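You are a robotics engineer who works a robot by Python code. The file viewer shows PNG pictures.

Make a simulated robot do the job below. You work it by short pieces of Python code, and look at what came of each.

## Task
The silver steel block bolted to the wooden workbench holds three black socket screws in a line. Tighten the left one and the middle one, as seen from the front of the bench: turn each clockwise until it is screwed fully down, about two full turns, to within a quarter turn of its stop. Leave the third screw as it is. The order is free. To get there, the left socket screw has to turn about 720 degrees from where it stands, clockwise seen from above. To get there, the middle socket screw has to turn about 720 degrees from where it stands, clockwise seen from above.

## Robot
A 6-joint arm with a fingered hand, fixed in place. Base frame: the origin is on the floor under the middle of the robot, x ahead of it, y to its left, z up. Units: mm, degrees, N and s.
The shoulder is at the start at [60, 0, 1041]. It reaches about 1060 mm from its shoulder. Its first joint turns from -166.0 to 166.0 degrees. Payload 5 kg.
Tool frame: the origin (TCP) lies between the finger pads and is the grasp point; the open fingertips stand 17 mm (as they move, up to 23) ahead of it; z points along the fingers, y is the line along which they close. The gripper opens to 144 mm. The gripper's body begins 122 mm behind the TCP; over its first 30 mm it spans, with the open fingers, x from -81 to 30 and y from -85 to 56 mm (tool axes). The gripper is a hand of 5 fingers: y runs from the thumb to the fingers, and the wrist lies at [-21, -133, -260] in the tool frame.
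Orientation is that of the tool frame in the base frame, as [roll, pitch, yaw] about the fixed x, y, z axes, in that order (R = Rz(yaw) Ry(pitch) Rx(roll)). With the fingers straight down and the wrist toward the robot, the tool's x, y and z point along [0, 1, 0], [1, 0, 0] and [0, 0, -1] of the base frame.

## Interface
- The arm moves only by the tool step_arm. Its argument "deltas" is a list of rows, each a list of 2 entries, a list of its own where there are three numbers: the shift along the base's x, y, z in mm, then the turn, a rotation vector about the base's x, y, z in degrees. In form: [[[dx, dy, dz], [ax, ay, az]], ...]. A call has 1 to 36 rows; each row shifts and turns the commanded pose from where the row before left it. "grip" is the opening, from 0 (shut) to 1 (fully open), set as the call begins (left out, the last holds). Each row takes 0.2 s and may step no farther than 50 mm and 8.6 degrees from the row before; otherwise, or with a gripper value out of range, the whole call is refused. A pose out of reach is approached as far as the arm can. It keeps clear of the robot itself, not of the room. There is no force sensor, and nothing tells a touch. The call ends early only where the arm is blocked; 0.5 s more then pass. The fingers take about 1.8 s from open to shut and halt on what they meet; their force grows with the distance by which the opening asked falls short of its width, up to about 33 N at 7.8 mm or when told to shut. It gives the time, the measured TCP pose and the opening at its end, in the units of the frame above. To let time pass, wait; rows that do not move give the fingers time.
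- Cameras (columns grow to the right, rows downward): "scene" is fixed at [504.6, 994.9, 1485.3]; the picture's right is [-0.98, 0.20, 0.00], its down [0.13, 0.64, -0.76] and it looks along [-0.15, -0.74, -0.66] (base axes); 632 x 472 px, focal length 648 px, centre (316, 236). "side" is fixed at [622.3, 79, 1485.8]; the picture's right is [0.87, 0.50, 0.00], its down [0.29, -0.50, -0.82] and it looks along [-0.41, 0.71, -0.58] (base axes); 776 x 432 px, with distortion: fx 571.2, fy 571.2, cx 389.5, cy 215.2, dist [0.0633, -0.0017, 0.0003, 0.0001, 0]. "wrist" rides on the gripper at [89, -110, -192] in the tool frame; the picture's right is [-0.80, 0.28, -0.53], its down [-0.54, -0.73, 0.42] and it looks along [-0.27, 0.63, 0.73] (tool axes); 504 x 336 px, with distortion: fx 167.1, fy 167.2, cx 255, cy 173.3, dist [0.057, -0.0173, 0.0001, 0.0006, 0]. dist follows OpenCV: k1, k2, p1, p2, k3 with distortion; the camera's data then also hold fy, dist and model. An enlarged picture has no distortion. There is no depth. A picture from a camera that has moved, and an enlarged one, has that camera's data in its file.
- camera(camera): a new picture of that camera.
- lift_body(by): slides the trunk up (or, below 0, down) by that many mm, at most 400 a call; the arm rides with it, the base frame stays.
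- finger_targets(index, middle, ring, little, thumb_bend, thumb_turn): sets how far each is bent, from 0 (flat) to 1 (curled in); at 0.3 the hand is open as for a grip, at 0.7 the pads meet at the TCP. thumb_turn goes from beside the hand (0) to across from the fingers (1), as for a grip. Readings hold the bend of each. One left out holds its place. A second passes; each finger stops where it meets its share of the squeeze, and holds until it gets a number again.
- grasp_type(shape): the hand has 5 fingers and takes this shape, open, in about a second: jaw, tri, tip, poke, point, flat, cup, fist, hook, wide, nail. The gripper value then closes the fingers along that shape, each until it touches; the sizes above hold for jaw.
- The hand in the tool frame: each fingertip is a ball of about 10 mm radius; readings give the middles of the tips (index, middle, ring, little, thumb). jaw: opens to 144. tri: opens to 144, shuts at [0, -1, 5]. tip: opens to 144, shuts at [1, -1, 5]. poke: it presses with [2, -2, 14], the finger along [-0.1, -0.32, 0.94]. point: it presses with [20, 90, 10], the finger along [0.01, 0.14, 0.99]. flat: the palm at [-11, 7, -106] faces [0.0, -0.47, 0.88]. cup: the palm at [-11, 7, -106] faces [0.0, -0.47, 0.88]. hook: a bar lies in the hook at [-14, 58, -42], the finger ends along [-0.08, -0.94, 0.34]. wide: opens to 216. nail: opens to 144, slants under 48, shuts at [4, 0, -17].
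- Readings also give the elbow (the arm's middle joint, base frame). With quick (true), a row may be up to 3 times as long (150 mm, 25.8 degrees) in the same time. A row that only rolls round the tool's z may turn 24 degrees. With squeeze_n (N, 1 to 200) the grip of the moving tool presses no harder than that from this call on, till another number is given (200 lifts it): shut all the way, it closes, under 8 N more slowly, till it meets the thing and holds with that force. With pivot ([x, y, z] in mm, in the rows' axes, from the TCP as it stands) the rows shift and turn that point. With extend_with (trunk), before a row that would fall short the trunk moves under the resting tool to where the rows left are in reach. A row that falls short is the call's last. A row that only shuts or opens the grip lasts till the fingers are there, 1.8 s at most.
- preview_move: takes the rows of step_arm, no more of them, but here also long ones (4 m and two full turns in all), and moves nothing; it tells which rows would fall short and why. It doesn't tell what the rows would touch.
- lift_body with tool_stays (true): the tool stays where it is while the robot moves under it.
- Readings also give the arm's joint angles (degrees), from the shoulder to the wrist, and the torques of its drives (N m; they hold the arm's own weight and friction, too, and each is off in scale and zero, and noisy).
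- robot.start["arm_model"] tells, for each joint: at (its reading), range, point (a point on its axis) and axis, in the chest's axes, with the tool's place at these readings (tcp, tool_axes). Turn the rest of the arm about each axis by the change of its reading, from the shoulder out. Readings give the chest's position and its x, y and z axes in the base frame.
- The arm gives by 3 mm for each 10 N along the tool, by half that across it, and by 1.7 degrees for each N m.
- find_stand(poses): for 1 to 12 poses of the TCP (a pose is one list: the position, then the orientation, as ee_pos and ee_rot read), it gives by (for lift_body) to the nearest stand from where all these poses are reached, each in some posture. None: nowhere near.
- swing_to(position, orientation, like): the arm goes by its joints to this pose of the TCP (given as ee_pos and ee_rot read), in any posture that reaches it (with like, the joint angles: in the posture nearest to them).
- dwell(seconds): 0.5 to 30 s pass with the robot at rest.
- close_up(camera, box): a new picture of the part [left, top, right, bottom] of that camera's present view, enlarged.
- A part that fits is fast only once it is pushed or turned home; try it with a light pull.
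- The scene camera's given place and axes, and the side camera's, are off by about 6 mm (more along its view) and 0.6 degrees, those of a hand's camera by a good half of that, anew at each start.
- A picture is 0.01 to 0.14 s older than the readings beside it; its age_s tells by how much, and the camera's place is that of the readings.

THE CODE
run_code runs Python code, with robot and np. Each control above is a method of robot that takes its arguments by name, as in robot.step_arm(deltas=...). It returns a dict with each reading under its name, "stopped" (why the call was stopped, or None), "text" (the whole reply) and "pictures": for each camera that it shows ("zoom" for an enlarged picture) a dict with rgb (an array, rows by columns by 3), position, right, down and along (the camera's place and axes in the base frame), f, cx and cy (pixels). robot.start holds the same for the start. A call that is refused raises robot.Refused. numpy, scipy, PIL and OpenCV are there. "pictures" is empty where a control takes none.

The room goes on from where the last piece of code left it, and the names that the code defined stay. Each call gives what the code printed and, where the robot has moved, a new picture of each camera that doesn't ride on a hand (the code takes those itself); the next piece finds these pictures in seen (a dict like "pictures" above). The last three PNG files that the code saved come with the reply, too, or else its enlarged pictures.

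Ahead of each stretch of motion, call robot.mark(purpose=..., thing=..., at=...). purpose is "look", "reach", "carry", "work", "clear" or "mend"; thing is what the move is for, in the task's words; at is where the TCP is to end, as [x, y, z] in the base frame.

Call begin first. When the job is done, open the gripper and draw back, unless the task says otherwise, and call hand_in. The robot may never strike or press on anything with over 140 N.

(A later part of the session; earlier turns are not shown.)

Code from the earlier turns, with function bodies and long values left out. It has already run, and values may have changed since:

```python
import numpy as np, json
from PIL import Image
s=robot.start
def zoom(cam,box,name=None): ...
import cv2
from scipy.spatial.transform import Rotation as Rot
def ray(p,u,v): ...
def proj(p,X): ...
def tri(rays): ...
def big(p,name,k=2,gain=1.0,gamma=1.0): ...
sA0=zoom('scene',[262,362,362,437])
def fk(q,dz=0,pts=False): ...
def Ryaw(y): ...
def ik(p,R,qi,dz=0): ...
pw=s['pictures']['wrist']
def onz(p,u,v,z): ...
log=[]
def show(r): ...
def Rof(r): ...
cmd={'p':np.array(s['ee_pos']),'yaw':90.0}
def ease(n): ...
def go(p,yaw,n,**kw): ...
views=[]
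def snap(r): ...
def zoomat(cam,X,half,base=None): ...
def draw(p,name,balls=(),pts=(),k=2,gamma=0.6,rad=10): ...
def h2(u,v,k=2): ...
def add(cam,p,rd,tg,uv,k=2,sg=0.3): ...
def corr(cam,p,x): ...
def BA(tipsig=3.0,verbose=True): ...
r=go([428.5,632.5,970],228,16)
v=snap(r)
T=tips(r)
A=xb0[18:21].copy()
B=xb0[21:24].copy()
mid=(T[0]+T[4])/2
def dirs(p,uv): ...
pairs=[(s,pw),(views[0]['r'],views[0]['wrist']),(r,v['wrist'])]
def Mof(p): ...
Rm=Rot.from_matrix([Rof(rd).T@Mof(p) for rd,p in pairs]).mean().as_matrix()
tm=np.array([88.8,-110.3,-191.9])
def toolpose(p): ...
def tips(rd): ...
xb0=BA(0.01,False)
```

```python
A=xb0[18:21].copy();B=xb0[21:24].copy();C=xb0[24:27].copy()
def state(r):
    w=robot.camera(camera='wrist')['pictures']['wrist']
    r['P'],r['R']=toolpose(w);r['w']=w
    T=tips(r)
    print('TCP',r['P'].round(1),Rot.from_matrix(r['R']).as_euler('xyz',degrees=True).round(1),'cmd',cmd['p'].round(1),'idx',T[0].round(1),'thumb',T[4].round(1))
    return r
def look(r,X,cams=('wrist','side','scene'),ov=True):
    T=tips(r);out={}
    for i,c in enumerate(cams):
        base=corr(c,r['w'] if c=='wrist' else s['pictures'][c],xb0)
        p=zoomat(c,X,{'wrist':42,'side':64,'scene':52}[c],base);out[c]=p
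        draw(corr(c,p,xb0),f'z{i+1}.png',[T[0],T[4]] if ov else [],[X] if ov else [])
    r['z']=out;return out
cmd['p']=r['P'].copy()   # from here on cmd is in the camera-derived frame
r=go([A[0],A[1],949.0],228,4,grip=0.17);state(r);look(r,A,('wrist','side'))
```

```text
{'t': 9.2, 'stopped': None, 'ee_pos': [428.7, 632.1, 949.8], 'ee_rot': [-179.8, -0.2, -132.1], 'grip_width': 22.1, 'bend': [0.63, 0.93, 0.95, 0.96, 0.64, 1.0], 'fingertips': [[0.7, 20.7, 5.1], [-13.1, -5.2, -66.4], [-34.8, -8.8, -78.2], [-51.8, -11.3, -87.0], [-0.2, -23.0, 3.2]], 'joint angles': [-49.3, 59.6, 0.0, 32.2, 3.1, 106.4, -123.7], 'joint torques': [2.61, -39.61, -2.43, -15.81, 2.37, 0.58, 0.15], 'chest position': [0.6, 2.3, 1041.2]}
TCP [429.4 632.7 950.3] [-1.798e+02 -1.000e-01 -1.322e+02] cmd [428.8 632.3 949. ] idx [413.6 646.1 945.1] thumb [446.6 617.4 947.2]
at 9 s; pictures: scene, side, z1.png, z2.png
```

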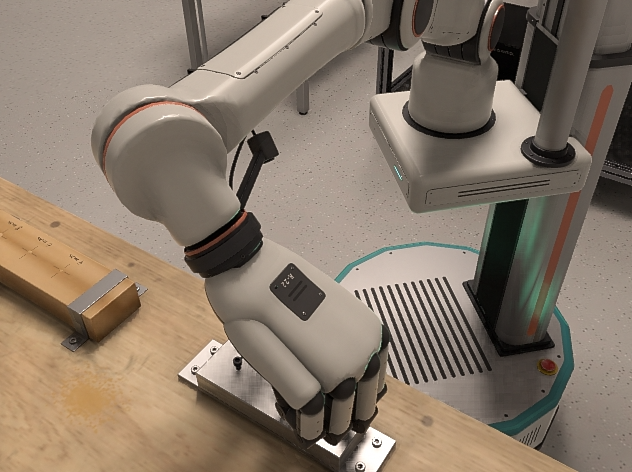

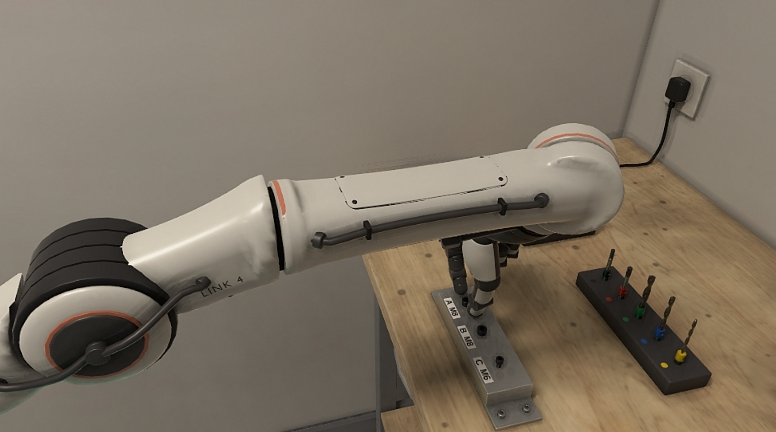

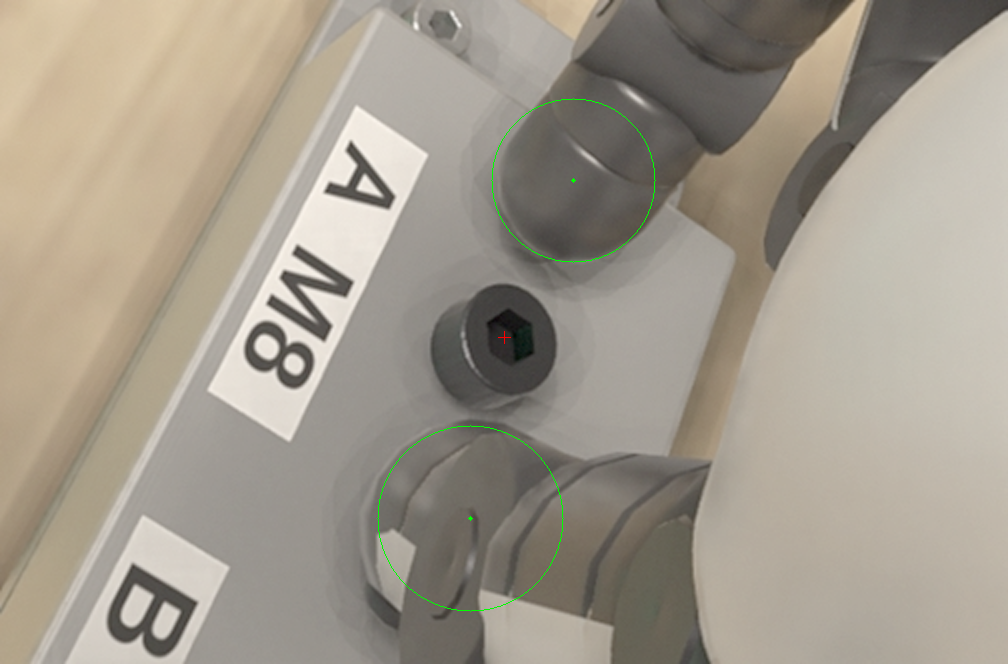

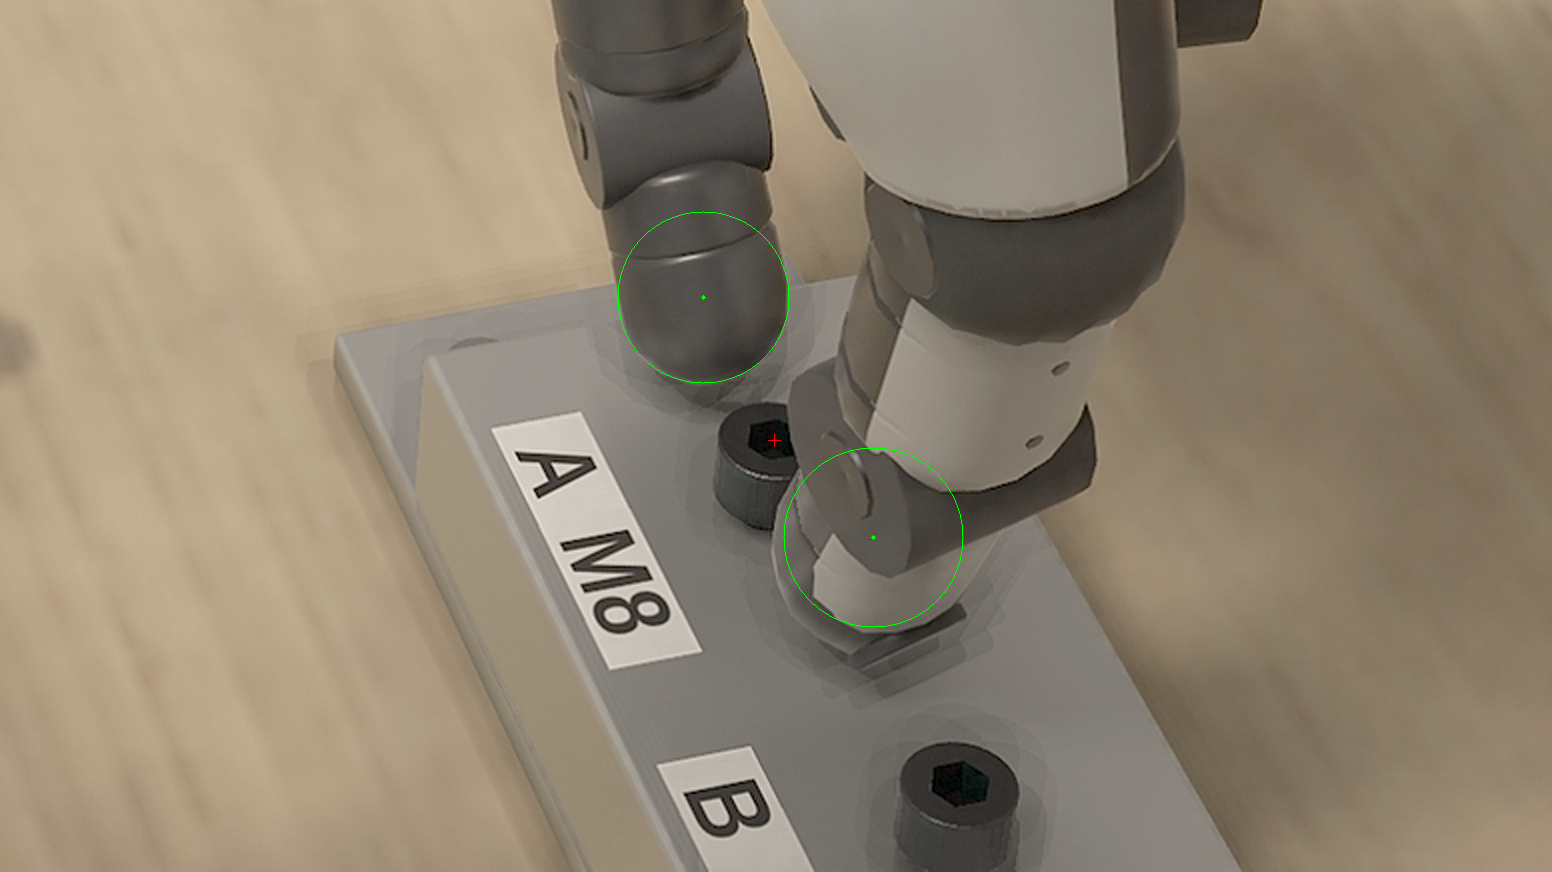

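```python
r=go([A[0]-0.4,A[1]-0.2,945.8],228,2);state(r)
def hold(n,**kw):
    r=robot.step_arm(deltas=[[[0,0,0],[0,0,0]]]*n,**kw);show(r);return r
r=hold(1,grip=0.0,squeeze_n=15);state(r);look(r,A,('wrist','side'))
```

```text
{'t': 9.9, 'stopped': None, 'ee_pos': [428.8, 632.7, 948.4], 'ee_rot': [-179.8, -0.1, -132.1], 'grip_width': 22.8, 'bend': [0.63, 0.93, 0.95, 0.96, 0.63, 1.0], 'fingertips': [[0.7, 20.7, 5.1], [-13.1, -5.2, -66.4], [-34.8, -8.8, -78.2], [-50.8, -11.2, -86.9], [0.2, -24.3, 4.3]], 'joint angles': [-49.2, 59.3, 0.0, 33.1, 3.5, 105.8, -123.8], 'joint torques': [1.7, -37.68, -2.02, -14.66, 2.07, 0.41, 0.15], 'chest position': [0.6, 2.2, 1041.2]}
TCP [427.7 631.5 948.3] [-179.8   -0.2 -132. ] cmd [428.4 632.1 945.8] idx [411.9 644.8 943.2] thumb [445.6 615.1 944.1]
{'t': 11.0, 'stopped': None, 'ee_pos': [426.9, 632.7, 948.0], 'ee_rot': [-179.9, -0.3, -132.1], 'grip_width': 7.6, 'bend': [0.68, 0.95, 0.97, 0.98, 0.68, 1.0], 'fingertips': [[1.6, 12.4, 5.5], [-13.3, -5.9, -70.7], [-34.7, -10.8, -82.6], [-51.1, -11.5, -91.6], [0.2, -14.3, 4.1]], 'joint angles': [-49.3, 59.2, 0.0, 33.2, 3.5, 105.8, -123.8], 'joint torques': [3.14, -36.66, -2.7, -14.47, 1.35, -0.27, -0.03], 'chest position': [0.3, 2.1, 1041.2]}
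TCP [428.7 632.3 948.7] [-179.9   -0.2 -132.1] cmd [428.4 632.1 945.8] idx [418.4 639.4 943.2] thumb [439.1 622.6 944.7]
at 11 s; pictures: scene, side, z1.png, z2.png
```

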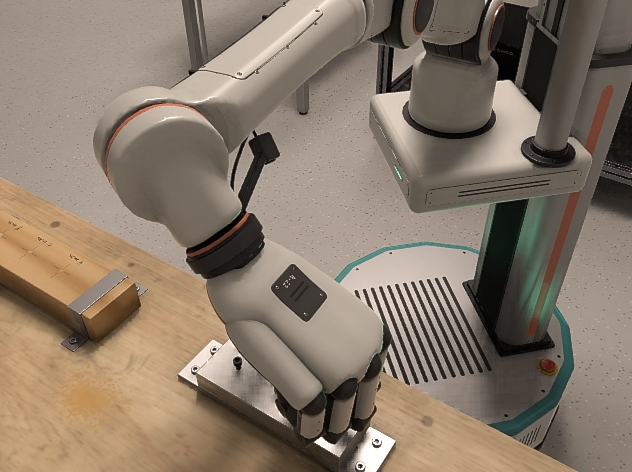

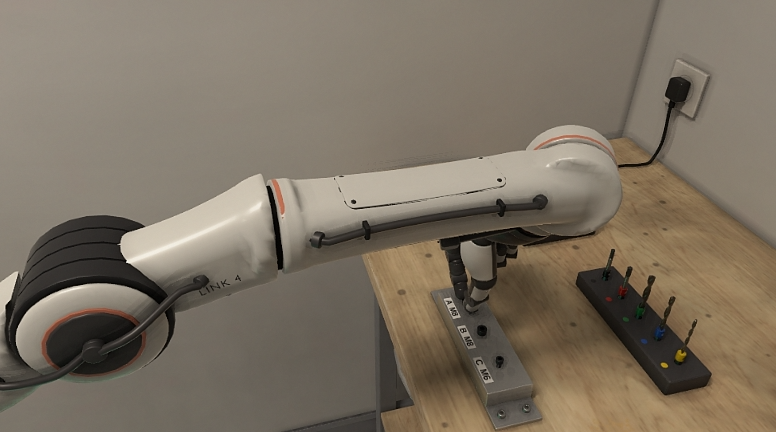

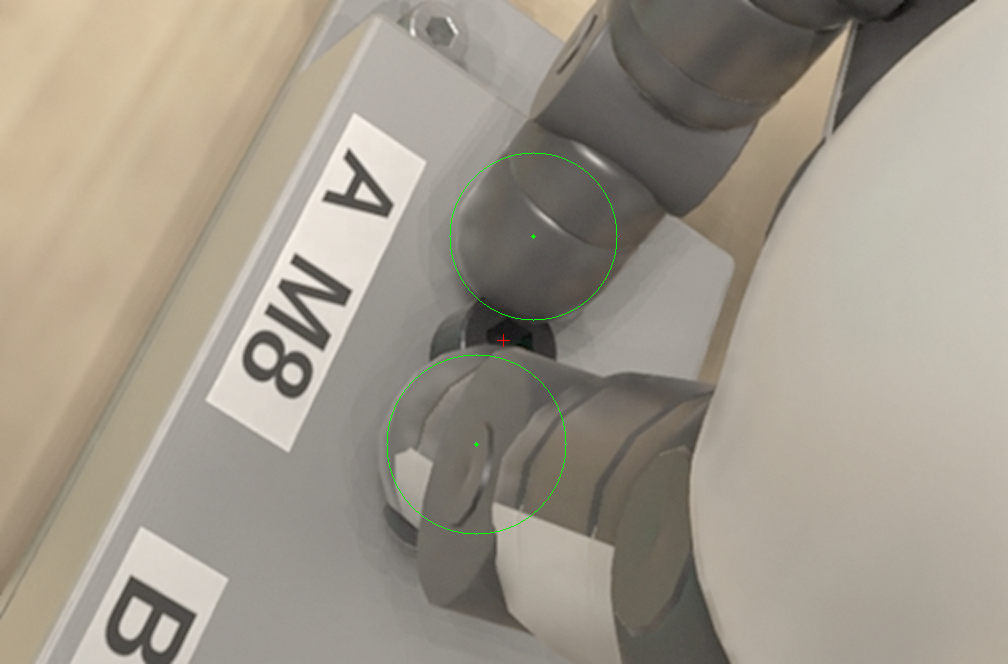

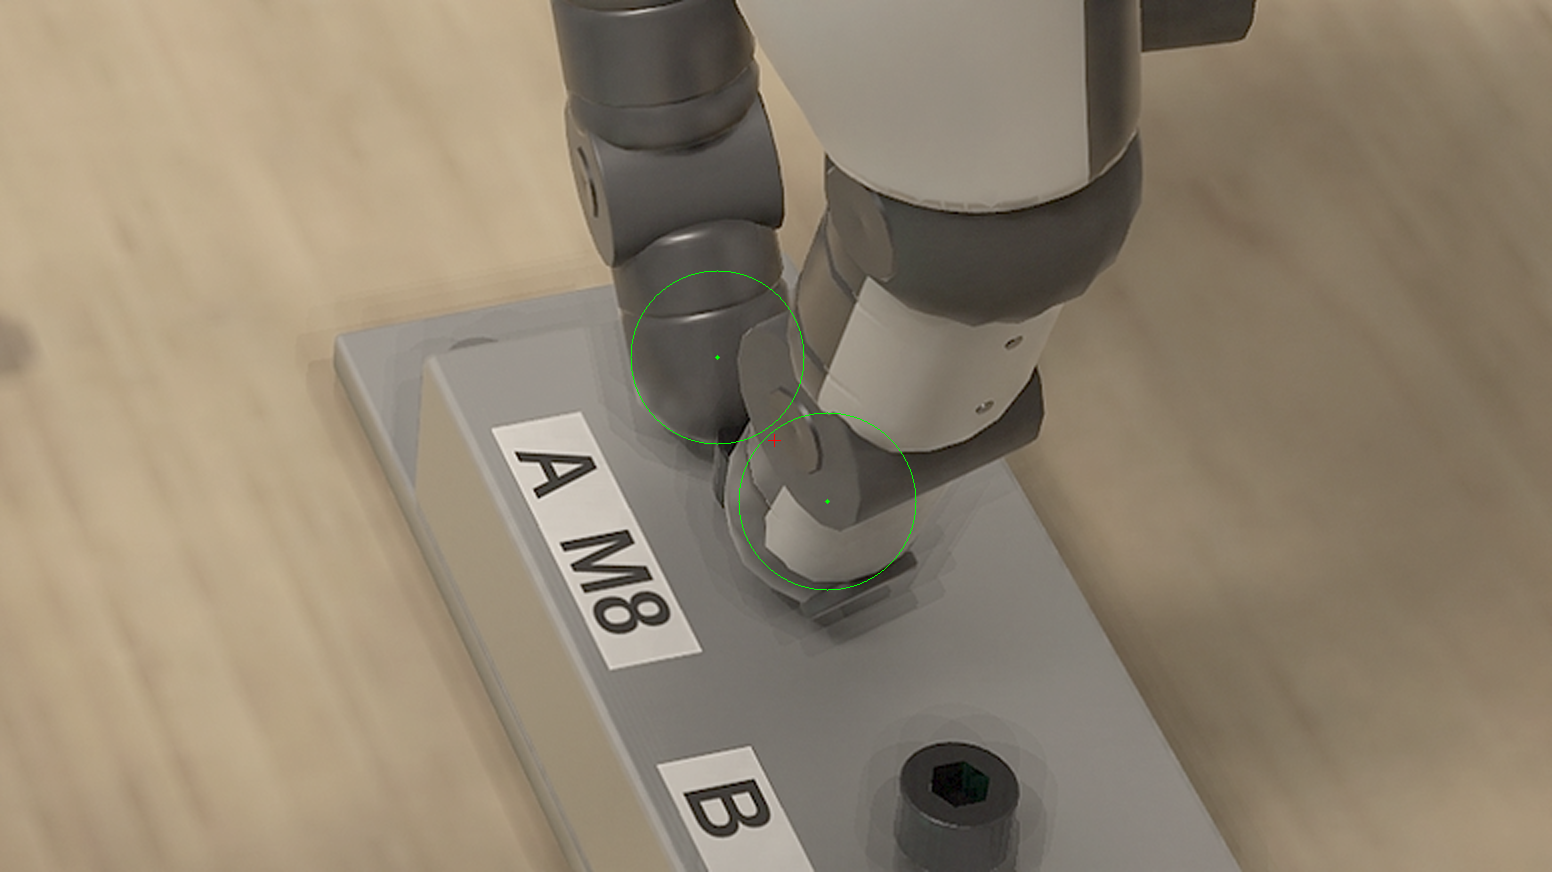

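```python
def rect(p,cam,X,half=11,n=440,gamma=0.5):
    q=corr(cam,p,xb0);g=np.linspace(-half,half,n)
    gx,gy=np.meshgrid(g,-g)
    P=np.stack([X[0]+gx.ravel(),X[1]+gy.ravel(),np.full(n*n,X[2])],1)
    uv=proj(q,P).astype(np.float32).reshape(n,n,2)
    im=cv2.remap(p['rgb'],uv[...,0],uv[...,1],cv2.INTER_CUBIC)
    return (255*np.clip((im/255.)**gamma*1.3,0,1)).astype(np.uint8)
r_open=log[-3];r_shut=r
robot.mark(purpose='work',thing='left socket screw',at=[429,632,947])
r=go(cmd['p'],198,5);state(r);look(r,A,('wrist','side'),ov=False)
Image.fromarray(np.hstack([rect(r_open['z']['wrist'],'wrist',A),rect(r_shut['z']['wrist'],'wrist',A),rect(r['z']['wrist'],'wrist',A)])).save('z3.png')
```

```text
{'t': 12.5, 'stopped': None, 'ee_pos': [426.0, 633.1, 952.5], 'ee_rot': [179.8, 0.0, -162.0], 'grip_width': 0.0, 'bend': [0.71, 0.96, 0.98, 0.99, 0.7, 1.0], 'fingertips': [[2.9, 3.5, 5.3], [-12.3, -5.1, -75.1], [-35.0, -8.7, -85.6], [-52.3, -10.6, -92.9], [-0.7, -9.6, 3.3]], 'joint angles': [-50.0, 40.5, 0.0, 64.9, 18.1, 68.8, -92.3], 'joint torques': [3.67, -28.08, -1.94, -11.84, 0.14, -1.39, -0.17], 'chest position': [0.9, 1.2, 1041.9]}
TCP [427.8 631.2 952.8] [ 179.8    0.  -162. ] cmd [428.4 632.1 945.8] idx [424.  633.7 947.6] thumb [431.4 622.3 949.5]
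at 13 s; pictures: scene, side, z1.png, z2.png, z3.png
```

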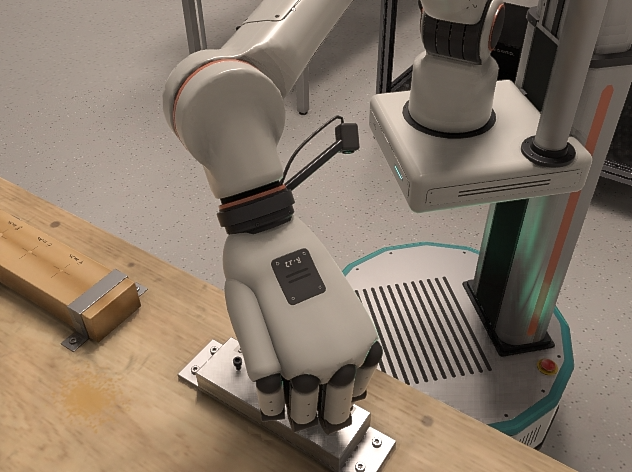

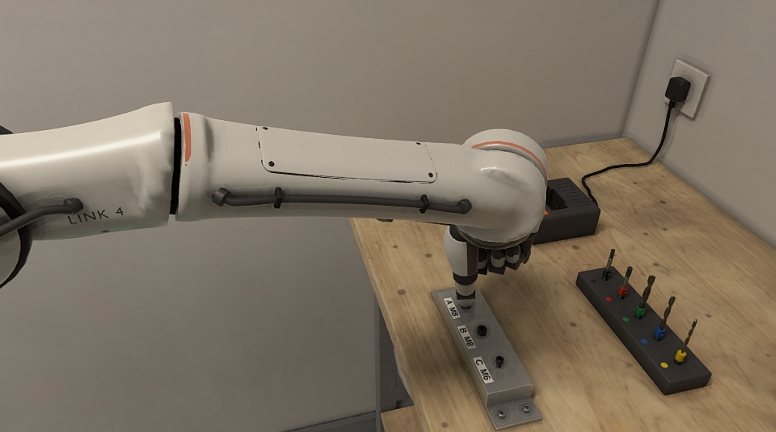

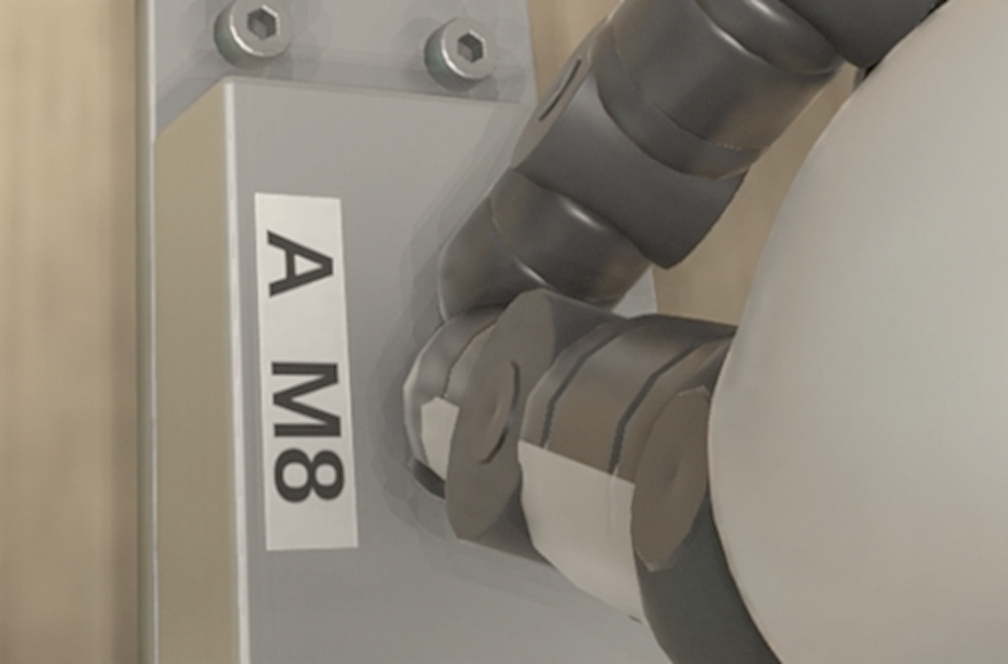

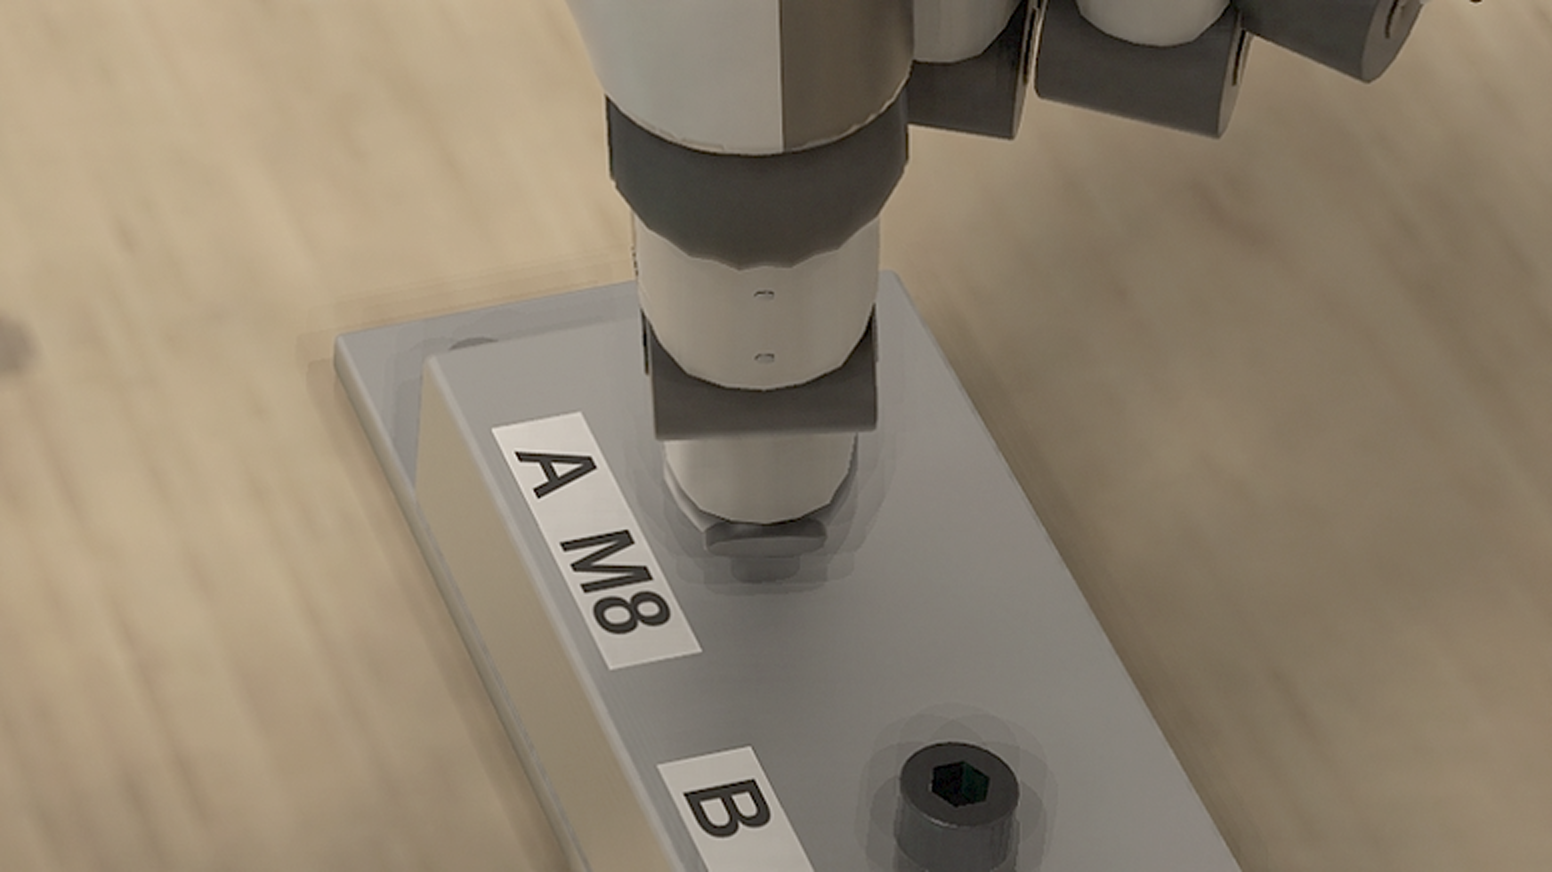

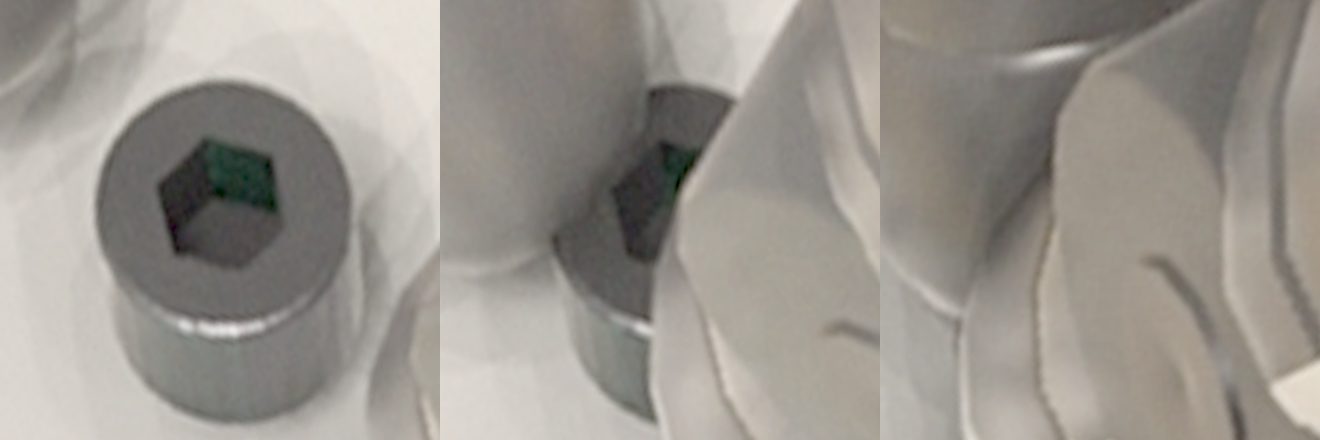

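```python
robot.mark(purpose='mend',thing='left socket screw',at=[428,632,968])
r=go([428.4,632.1,968],205,4,grip=0.2);state(r);look(r,A,('wrist','side'),ov=False)
Image.fromarray(np.hstack([rect(r_open['z']['wrist'],'wrist',A),rect(r['z']['wrist'],'wrist',A),rect(sA0,'scene',A)])).save('z3.png')
```

```text
{'t': 13.8, 'stopped': None, 'ee_pos': [427.1, 632.3, 968.9], 'ee_rot': [-179.8, -0.1, -155.2], 'grip_width': 31.3, 'bend': [0.61, 0.93, 0.95, 0.96, 0.62, 1.0], 'fingertips': [[0.3, 25.3, 4.7], [-11.7, -5.0, -67.5], [-34.7, -10.3, -78.2], [-52.2, -11.8, -88.3], [-0.2, -25.6, 4.4]], 'joint angles': [-49.5, 43.3, 0.0, 57.9, 14.5, 78.4, -99.0], 'joint torques': [2.01, -35.99, -2.05, -17.05, 2.0, -0.01, 0.26], 'chest position': [-0.2, 2.0, 1040.3]}
TCP [430.5 631.2 968.6] [-179.9   -0.  -155.1] cmd [428.4 632.1 968. ] idx [419.6 654.  963.9] thumb [441.5 608.1 964.3]
at 14 s; pictures: scene, side, z1.png, z2.png, z3.png
```

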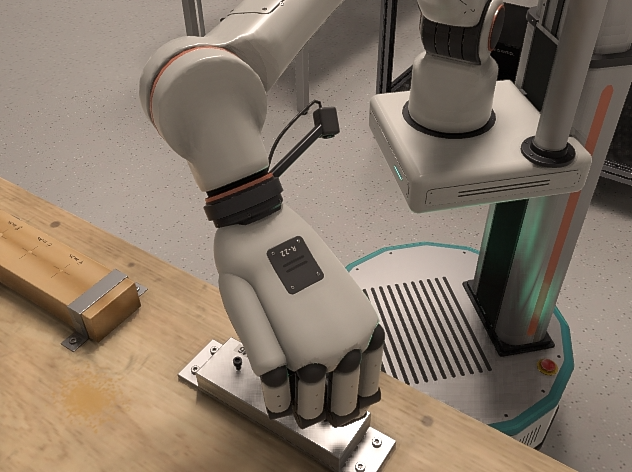

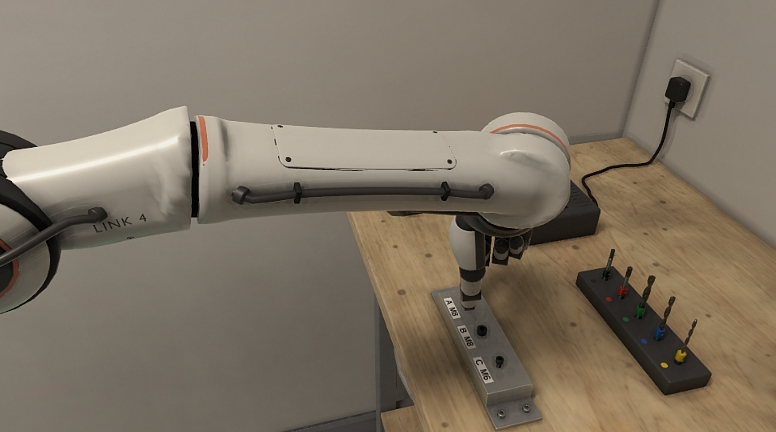

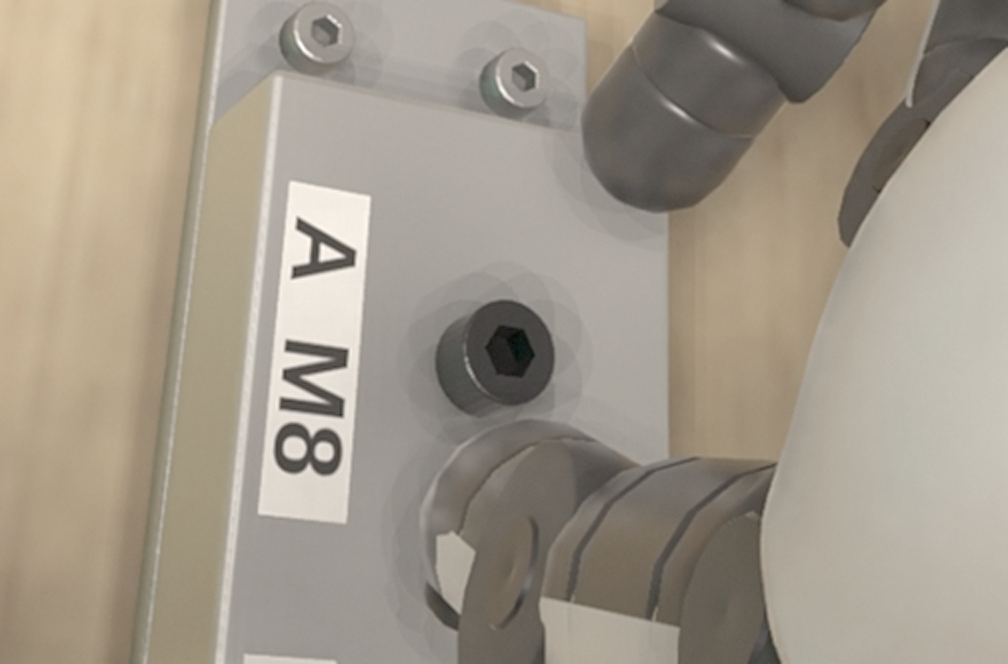

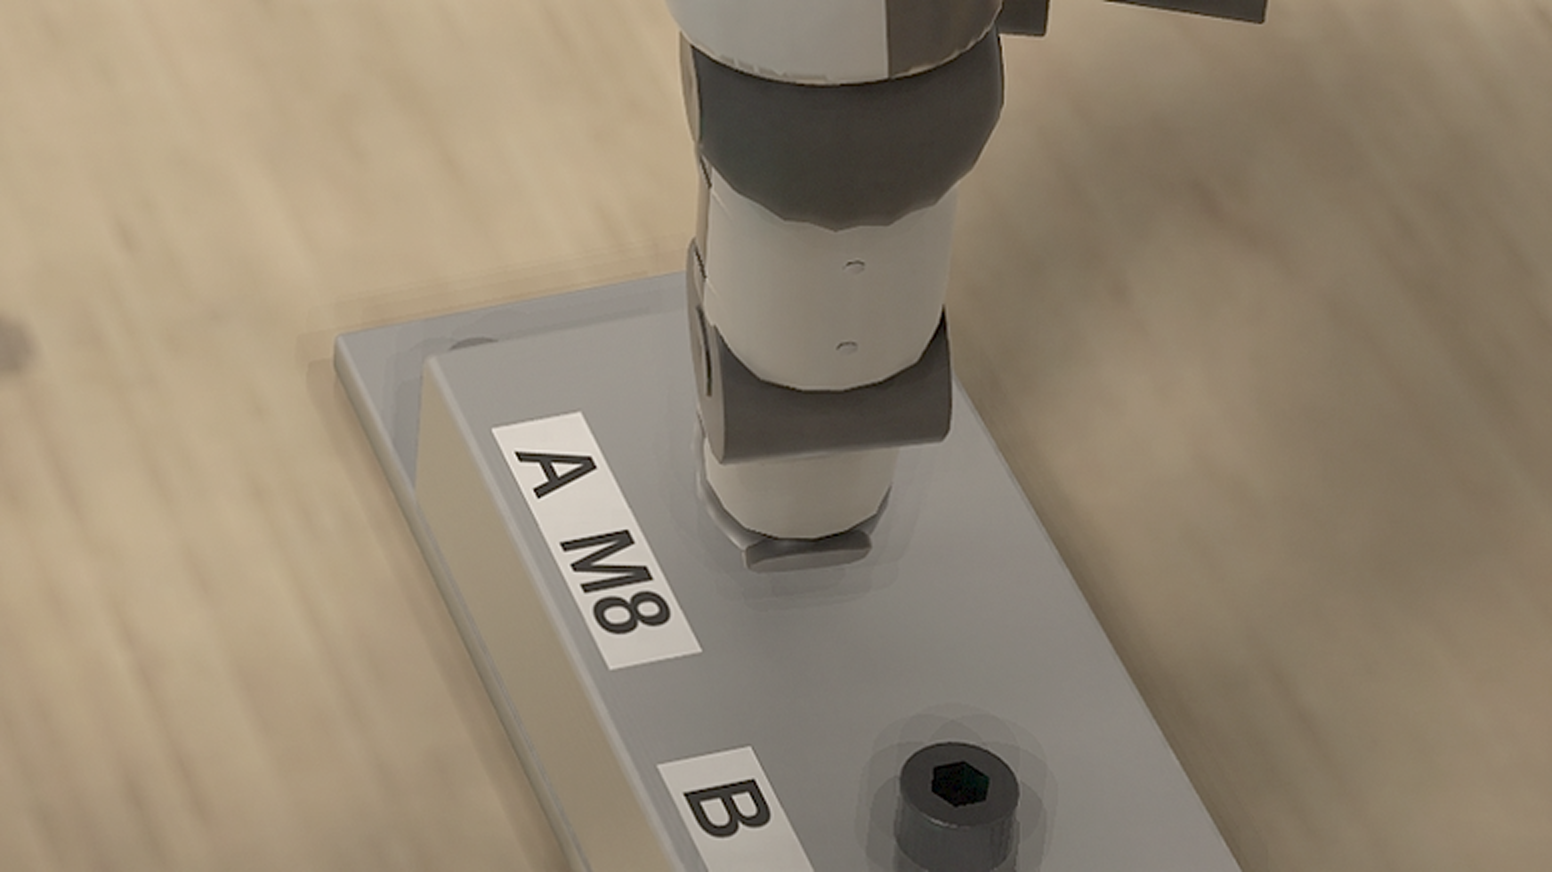

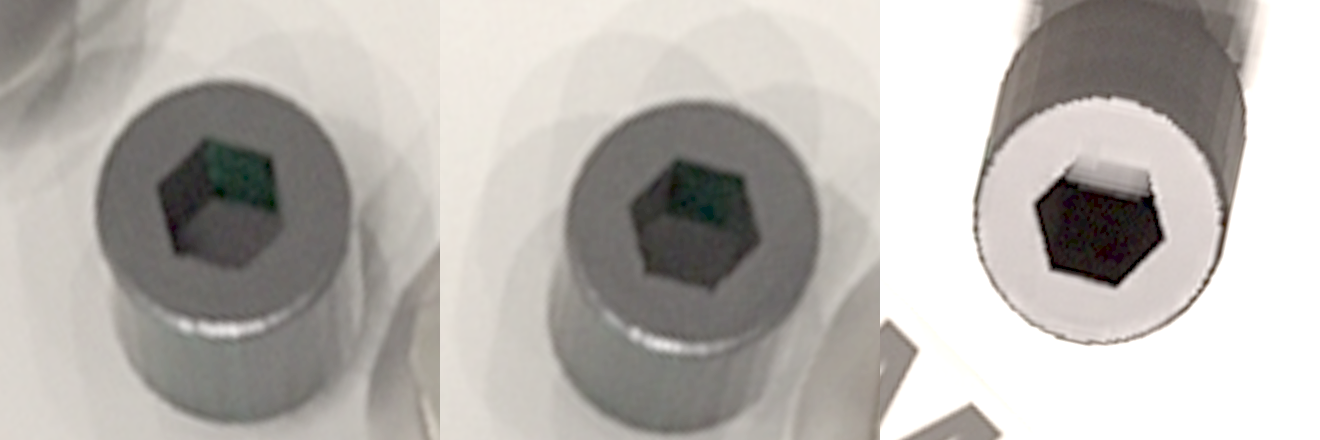

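```python
r=robot.grasp_type(shape='nail');show(r)
r=hold(1,grip=0.17,squeeze_n=200);state(r);look(r,A+[0,0,22],('wrist','side','scene'))
```

```text
{'t': 14.7, 'stopped': None, 'ee_pos': [426.9, 632.3, 968.9], 'ee_rot': [-179.9, -0.1, -155.2], 'grip_width': 130.8, 'bend': [0.31, 0.93, 0.95, 0.96, 0.33, 0.98], 'fingertips': [[-0.5, 81.0, 4.0], [-12.7, -5.3, -66.8], [-34.7, -10.3, -78.2], [-52.2, -11.8, -88.3], [0.3, -81.8, 2.6]], 'joint angles': [-49.5, 43.3, 0.0, 57.9, 14.5, 78.5, -99.0], 'joint torques': [2.35, -36.73, -2.31, -16.68, 2.11, -0.14, 0.13], 'chest position': [-0.2, 2.0, 1040.4]}
{'t': 17.2, 'stopped': None, 'ee_pos': [426.9, 632.3, 968.8], 'ee_rot': [-179.9, -0.1, -155.2], 'grip_width': 23.8, 'bend': [0.72, 0.93, 0.95, 0.96, 0.48, 1.0], 'fingertips': [[4.0, 22.9, -15.5], [-12.7, -6.2, -67.4], [-36.2, -10.3, -78.1], [-52.2, -11.8, -88.3], [2.7, -23.5, -17.5]], 'joint angles': [-49.5, 43.3, 0.0, 57.9, 14.5, 78.5, -99.0], 'joint torques': [2.84, -36.38, -1.92, -16.61, 2.17, -0.11, 0.25], 'chest position': [-0.2, 2.0, 1040.4]}
TCP [430.4 631.1 968.5] [-1.799e+02 -1.000e-01 -1.551e+02] cmd [428.4 632.1 968. ] idx [417.1 650.3 984. ] thumb [437.8 608.7 986.1]
at 17 s; pictures: scene, side, z1.png, z2.png, z3.png
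```

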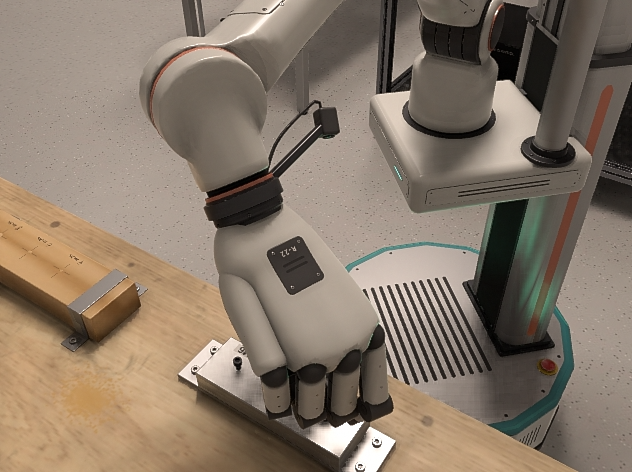

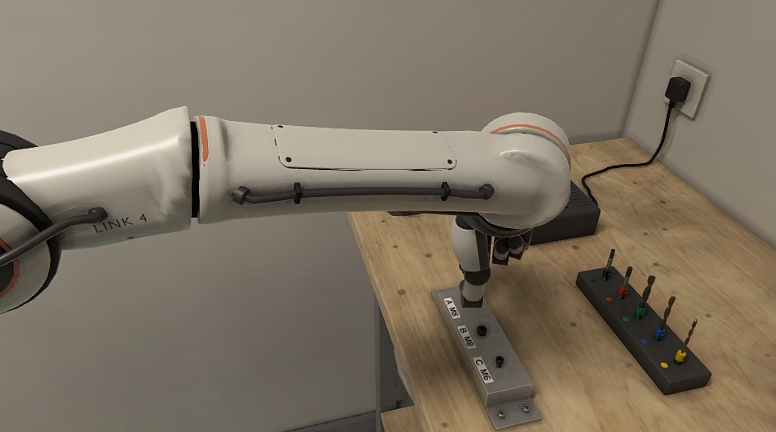

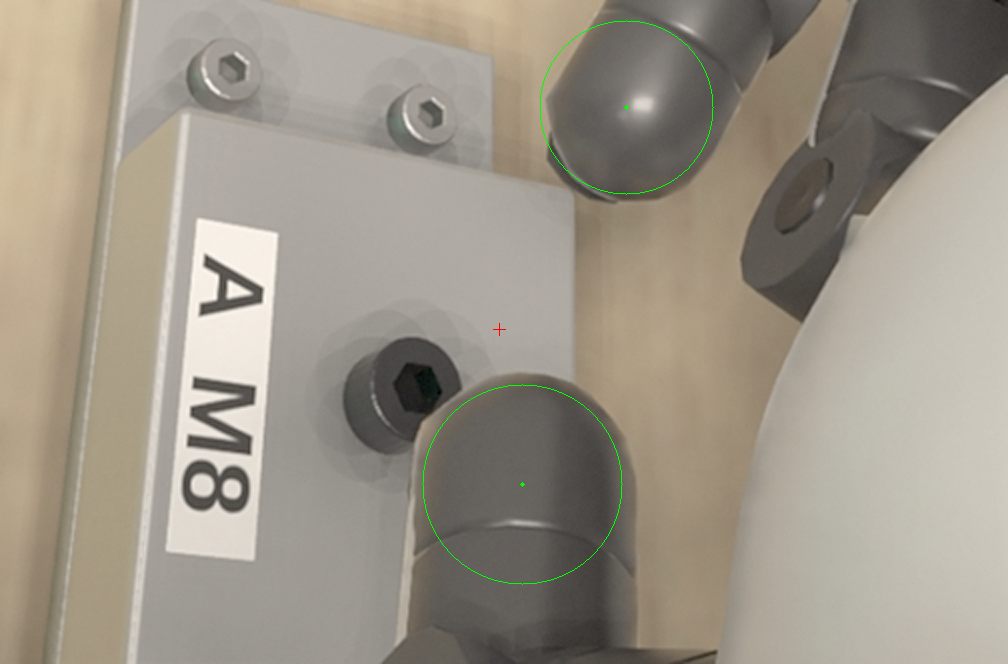

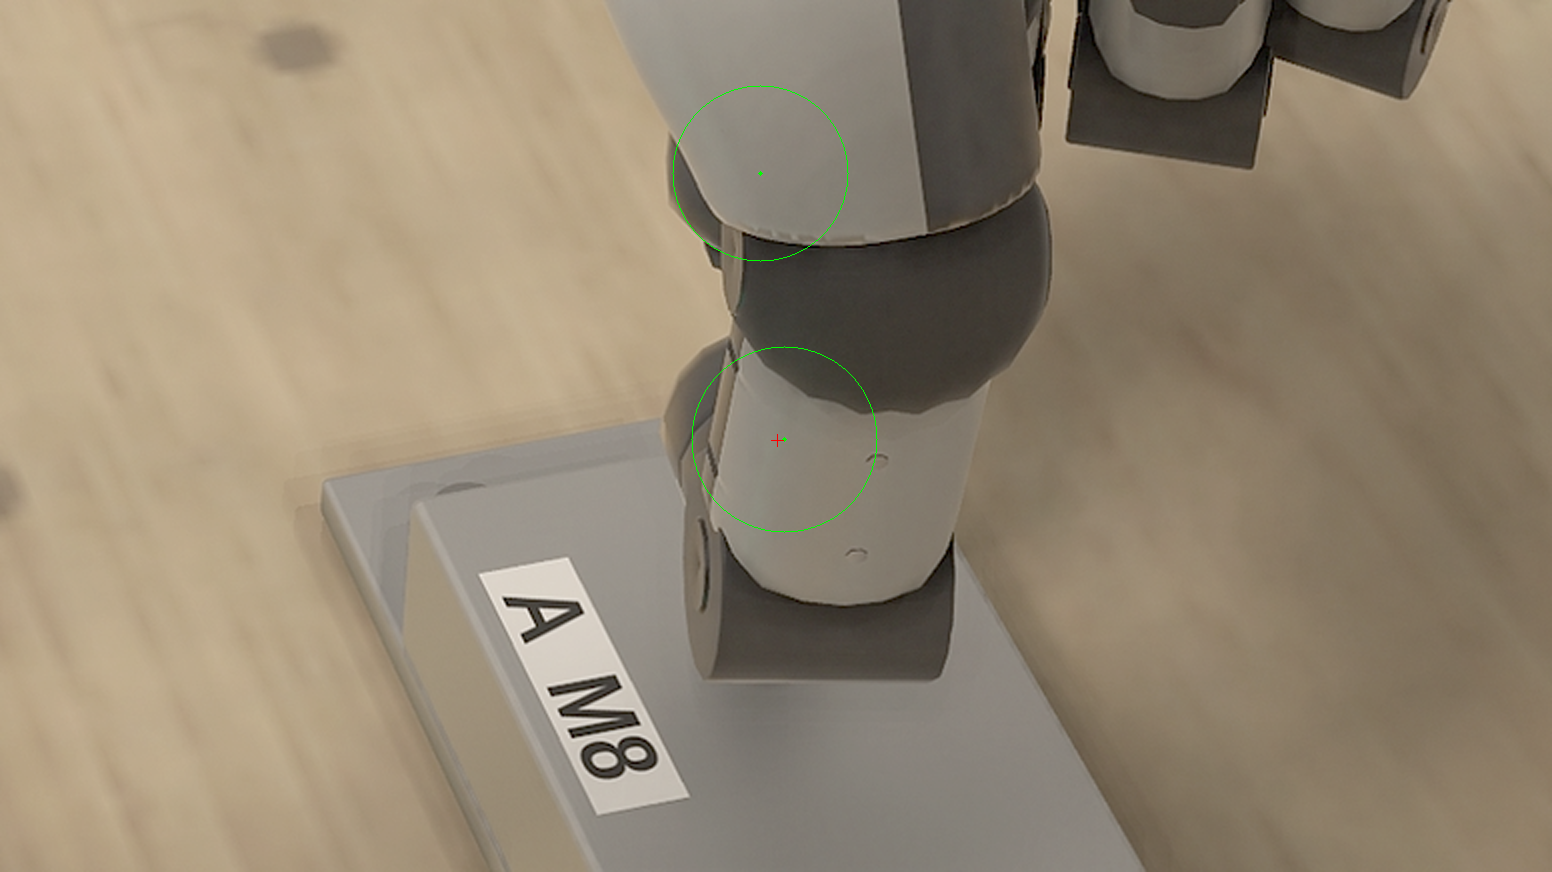

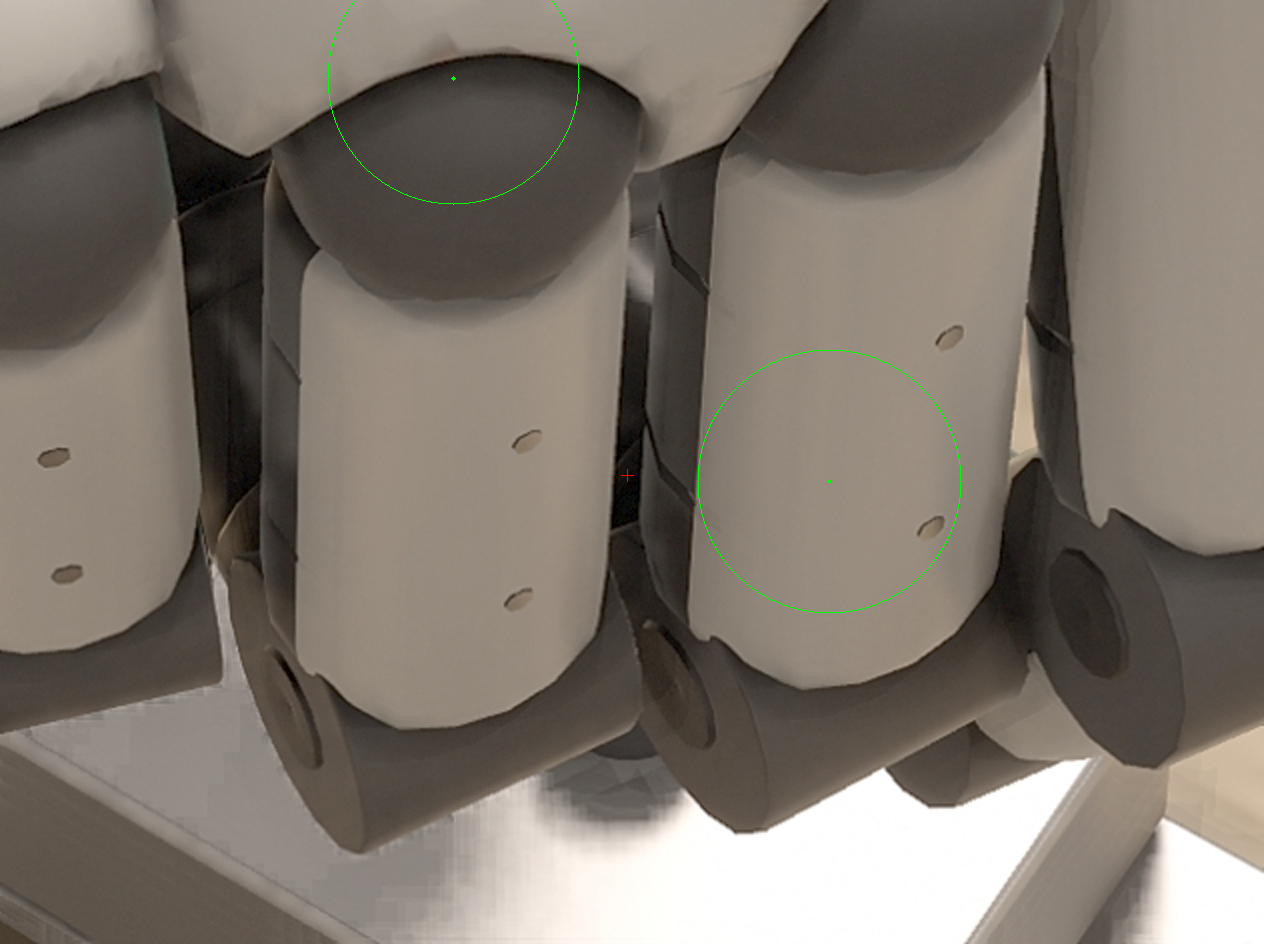

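```python
zz=zoom('wrist',[190,130,370,290]);big(zz,'z1.png',3,gamma=0.6)
print(zz['rgb'].shape)
def totool(r,X): return r['R'].T@(X-r['P'])
o,d=ray(corr('side',r['z']['side'],xb0),*h2(703,565))
Pc=np.array([428.6,631.8,968.6])
for xt in (13,15,17):
    ot=r['R'].T@(o-Pc);dt=r['R'].T@d
    print(xt,(ot+dt*(xt-ot[0])/dt[0]).round(1))
print(ot,dt)
```

```text
(332, 504, 3)
13 [ 13.  -75.9 -45.9]
15 [ 15.  -98.9 -67.3]
17 [  17.  -122.   -88.7]
[  57.35370685 -586.9131064  -520.41009857] [-0.06347938  0.73137065  0.67907263]
at 17 s; pictures: z1.png
```

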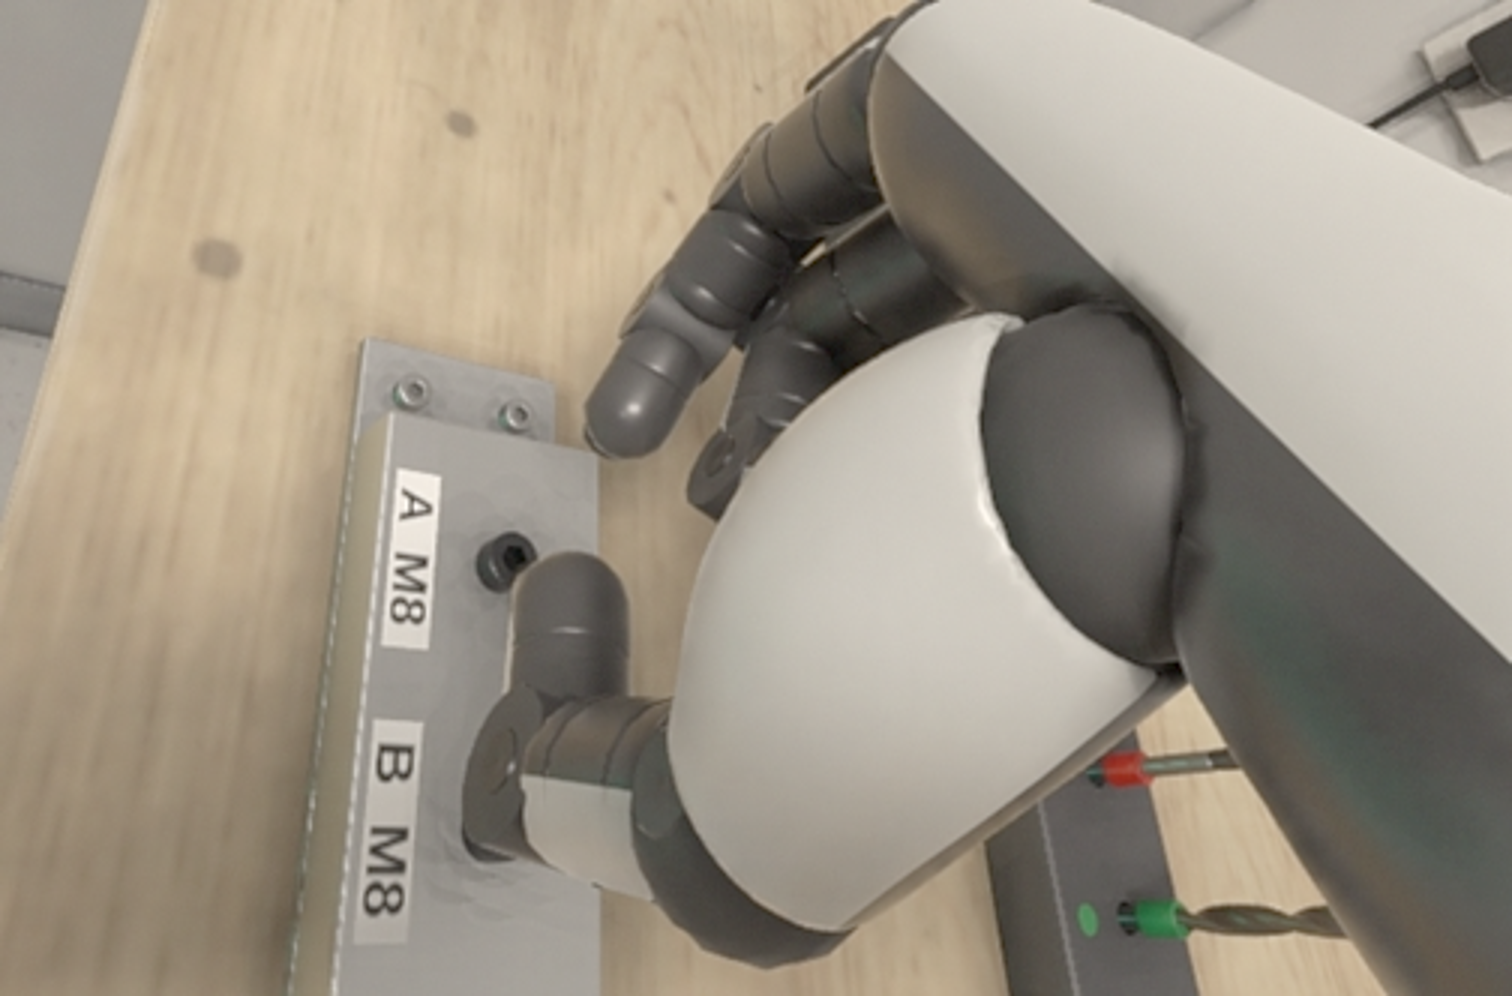

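```python
qw=corr('wrist',zz,xb0)
def tray(u,v):
    o,d=ray(qw,*h2(u,v,3));return r['R'].T@(o-r['P']),r['R'].T@d
X,e=tri([tray(502,765),(ot,dt)]);print('thumb IP face',X.round(1),e)
for nm,uv,xs in(('thumb IP',(502,765),(11,13,15)),('idx DIP',(645,300),(14,16)),('idx PIP',(737,165),(15,17)),('idx ball',(630,410),(3,4)),('thumb ball',(571,610),(2.7,))):
    o,d=tray(*uv)
    print(nm,[(o+d*(x-o[0])/d[0]).round(1) for x in xs])
o,d=ray(corr('scene',r['z']['scene'],xb0),*h2(1092,615));os_,ds_=r['R'].T@(o-Pc),r['R'].T@d
print('idx PIP far face',[(os_+ds_*(x-os_[0])/ds_[0]).round(1) for x in(-6,-8)])
```

```text
thumb IP face [ 11.  -56.3 -27.9] [0.4, 0.4]
thumb IP [array([ 11. , -56.5, -28.9]), array([ 13. , -57.7, -33.3]), array([ 15. , -59. , -37.8])]
idx DIP [array([ 14. ,  40.6, -28.8]), array([ 16. ,  36.6, -33.4])]
idx PIP [array([ 15. ,  64.6, -53.9]), array([ 17. ,  59.8, -57.8])]
idx ball [array([  3. ,  23.8, -15.3]), array([  4. ,  22.3, -17.5])]
thumb ball [array([  2.7, -23.5, -17.6])]
idx PIP far face [array([ -6. ,  60.7, -52.2]), array([ -8. ,  62.9, -56.5])]
at 17 s; pictures: none, as the robot has not moved
```

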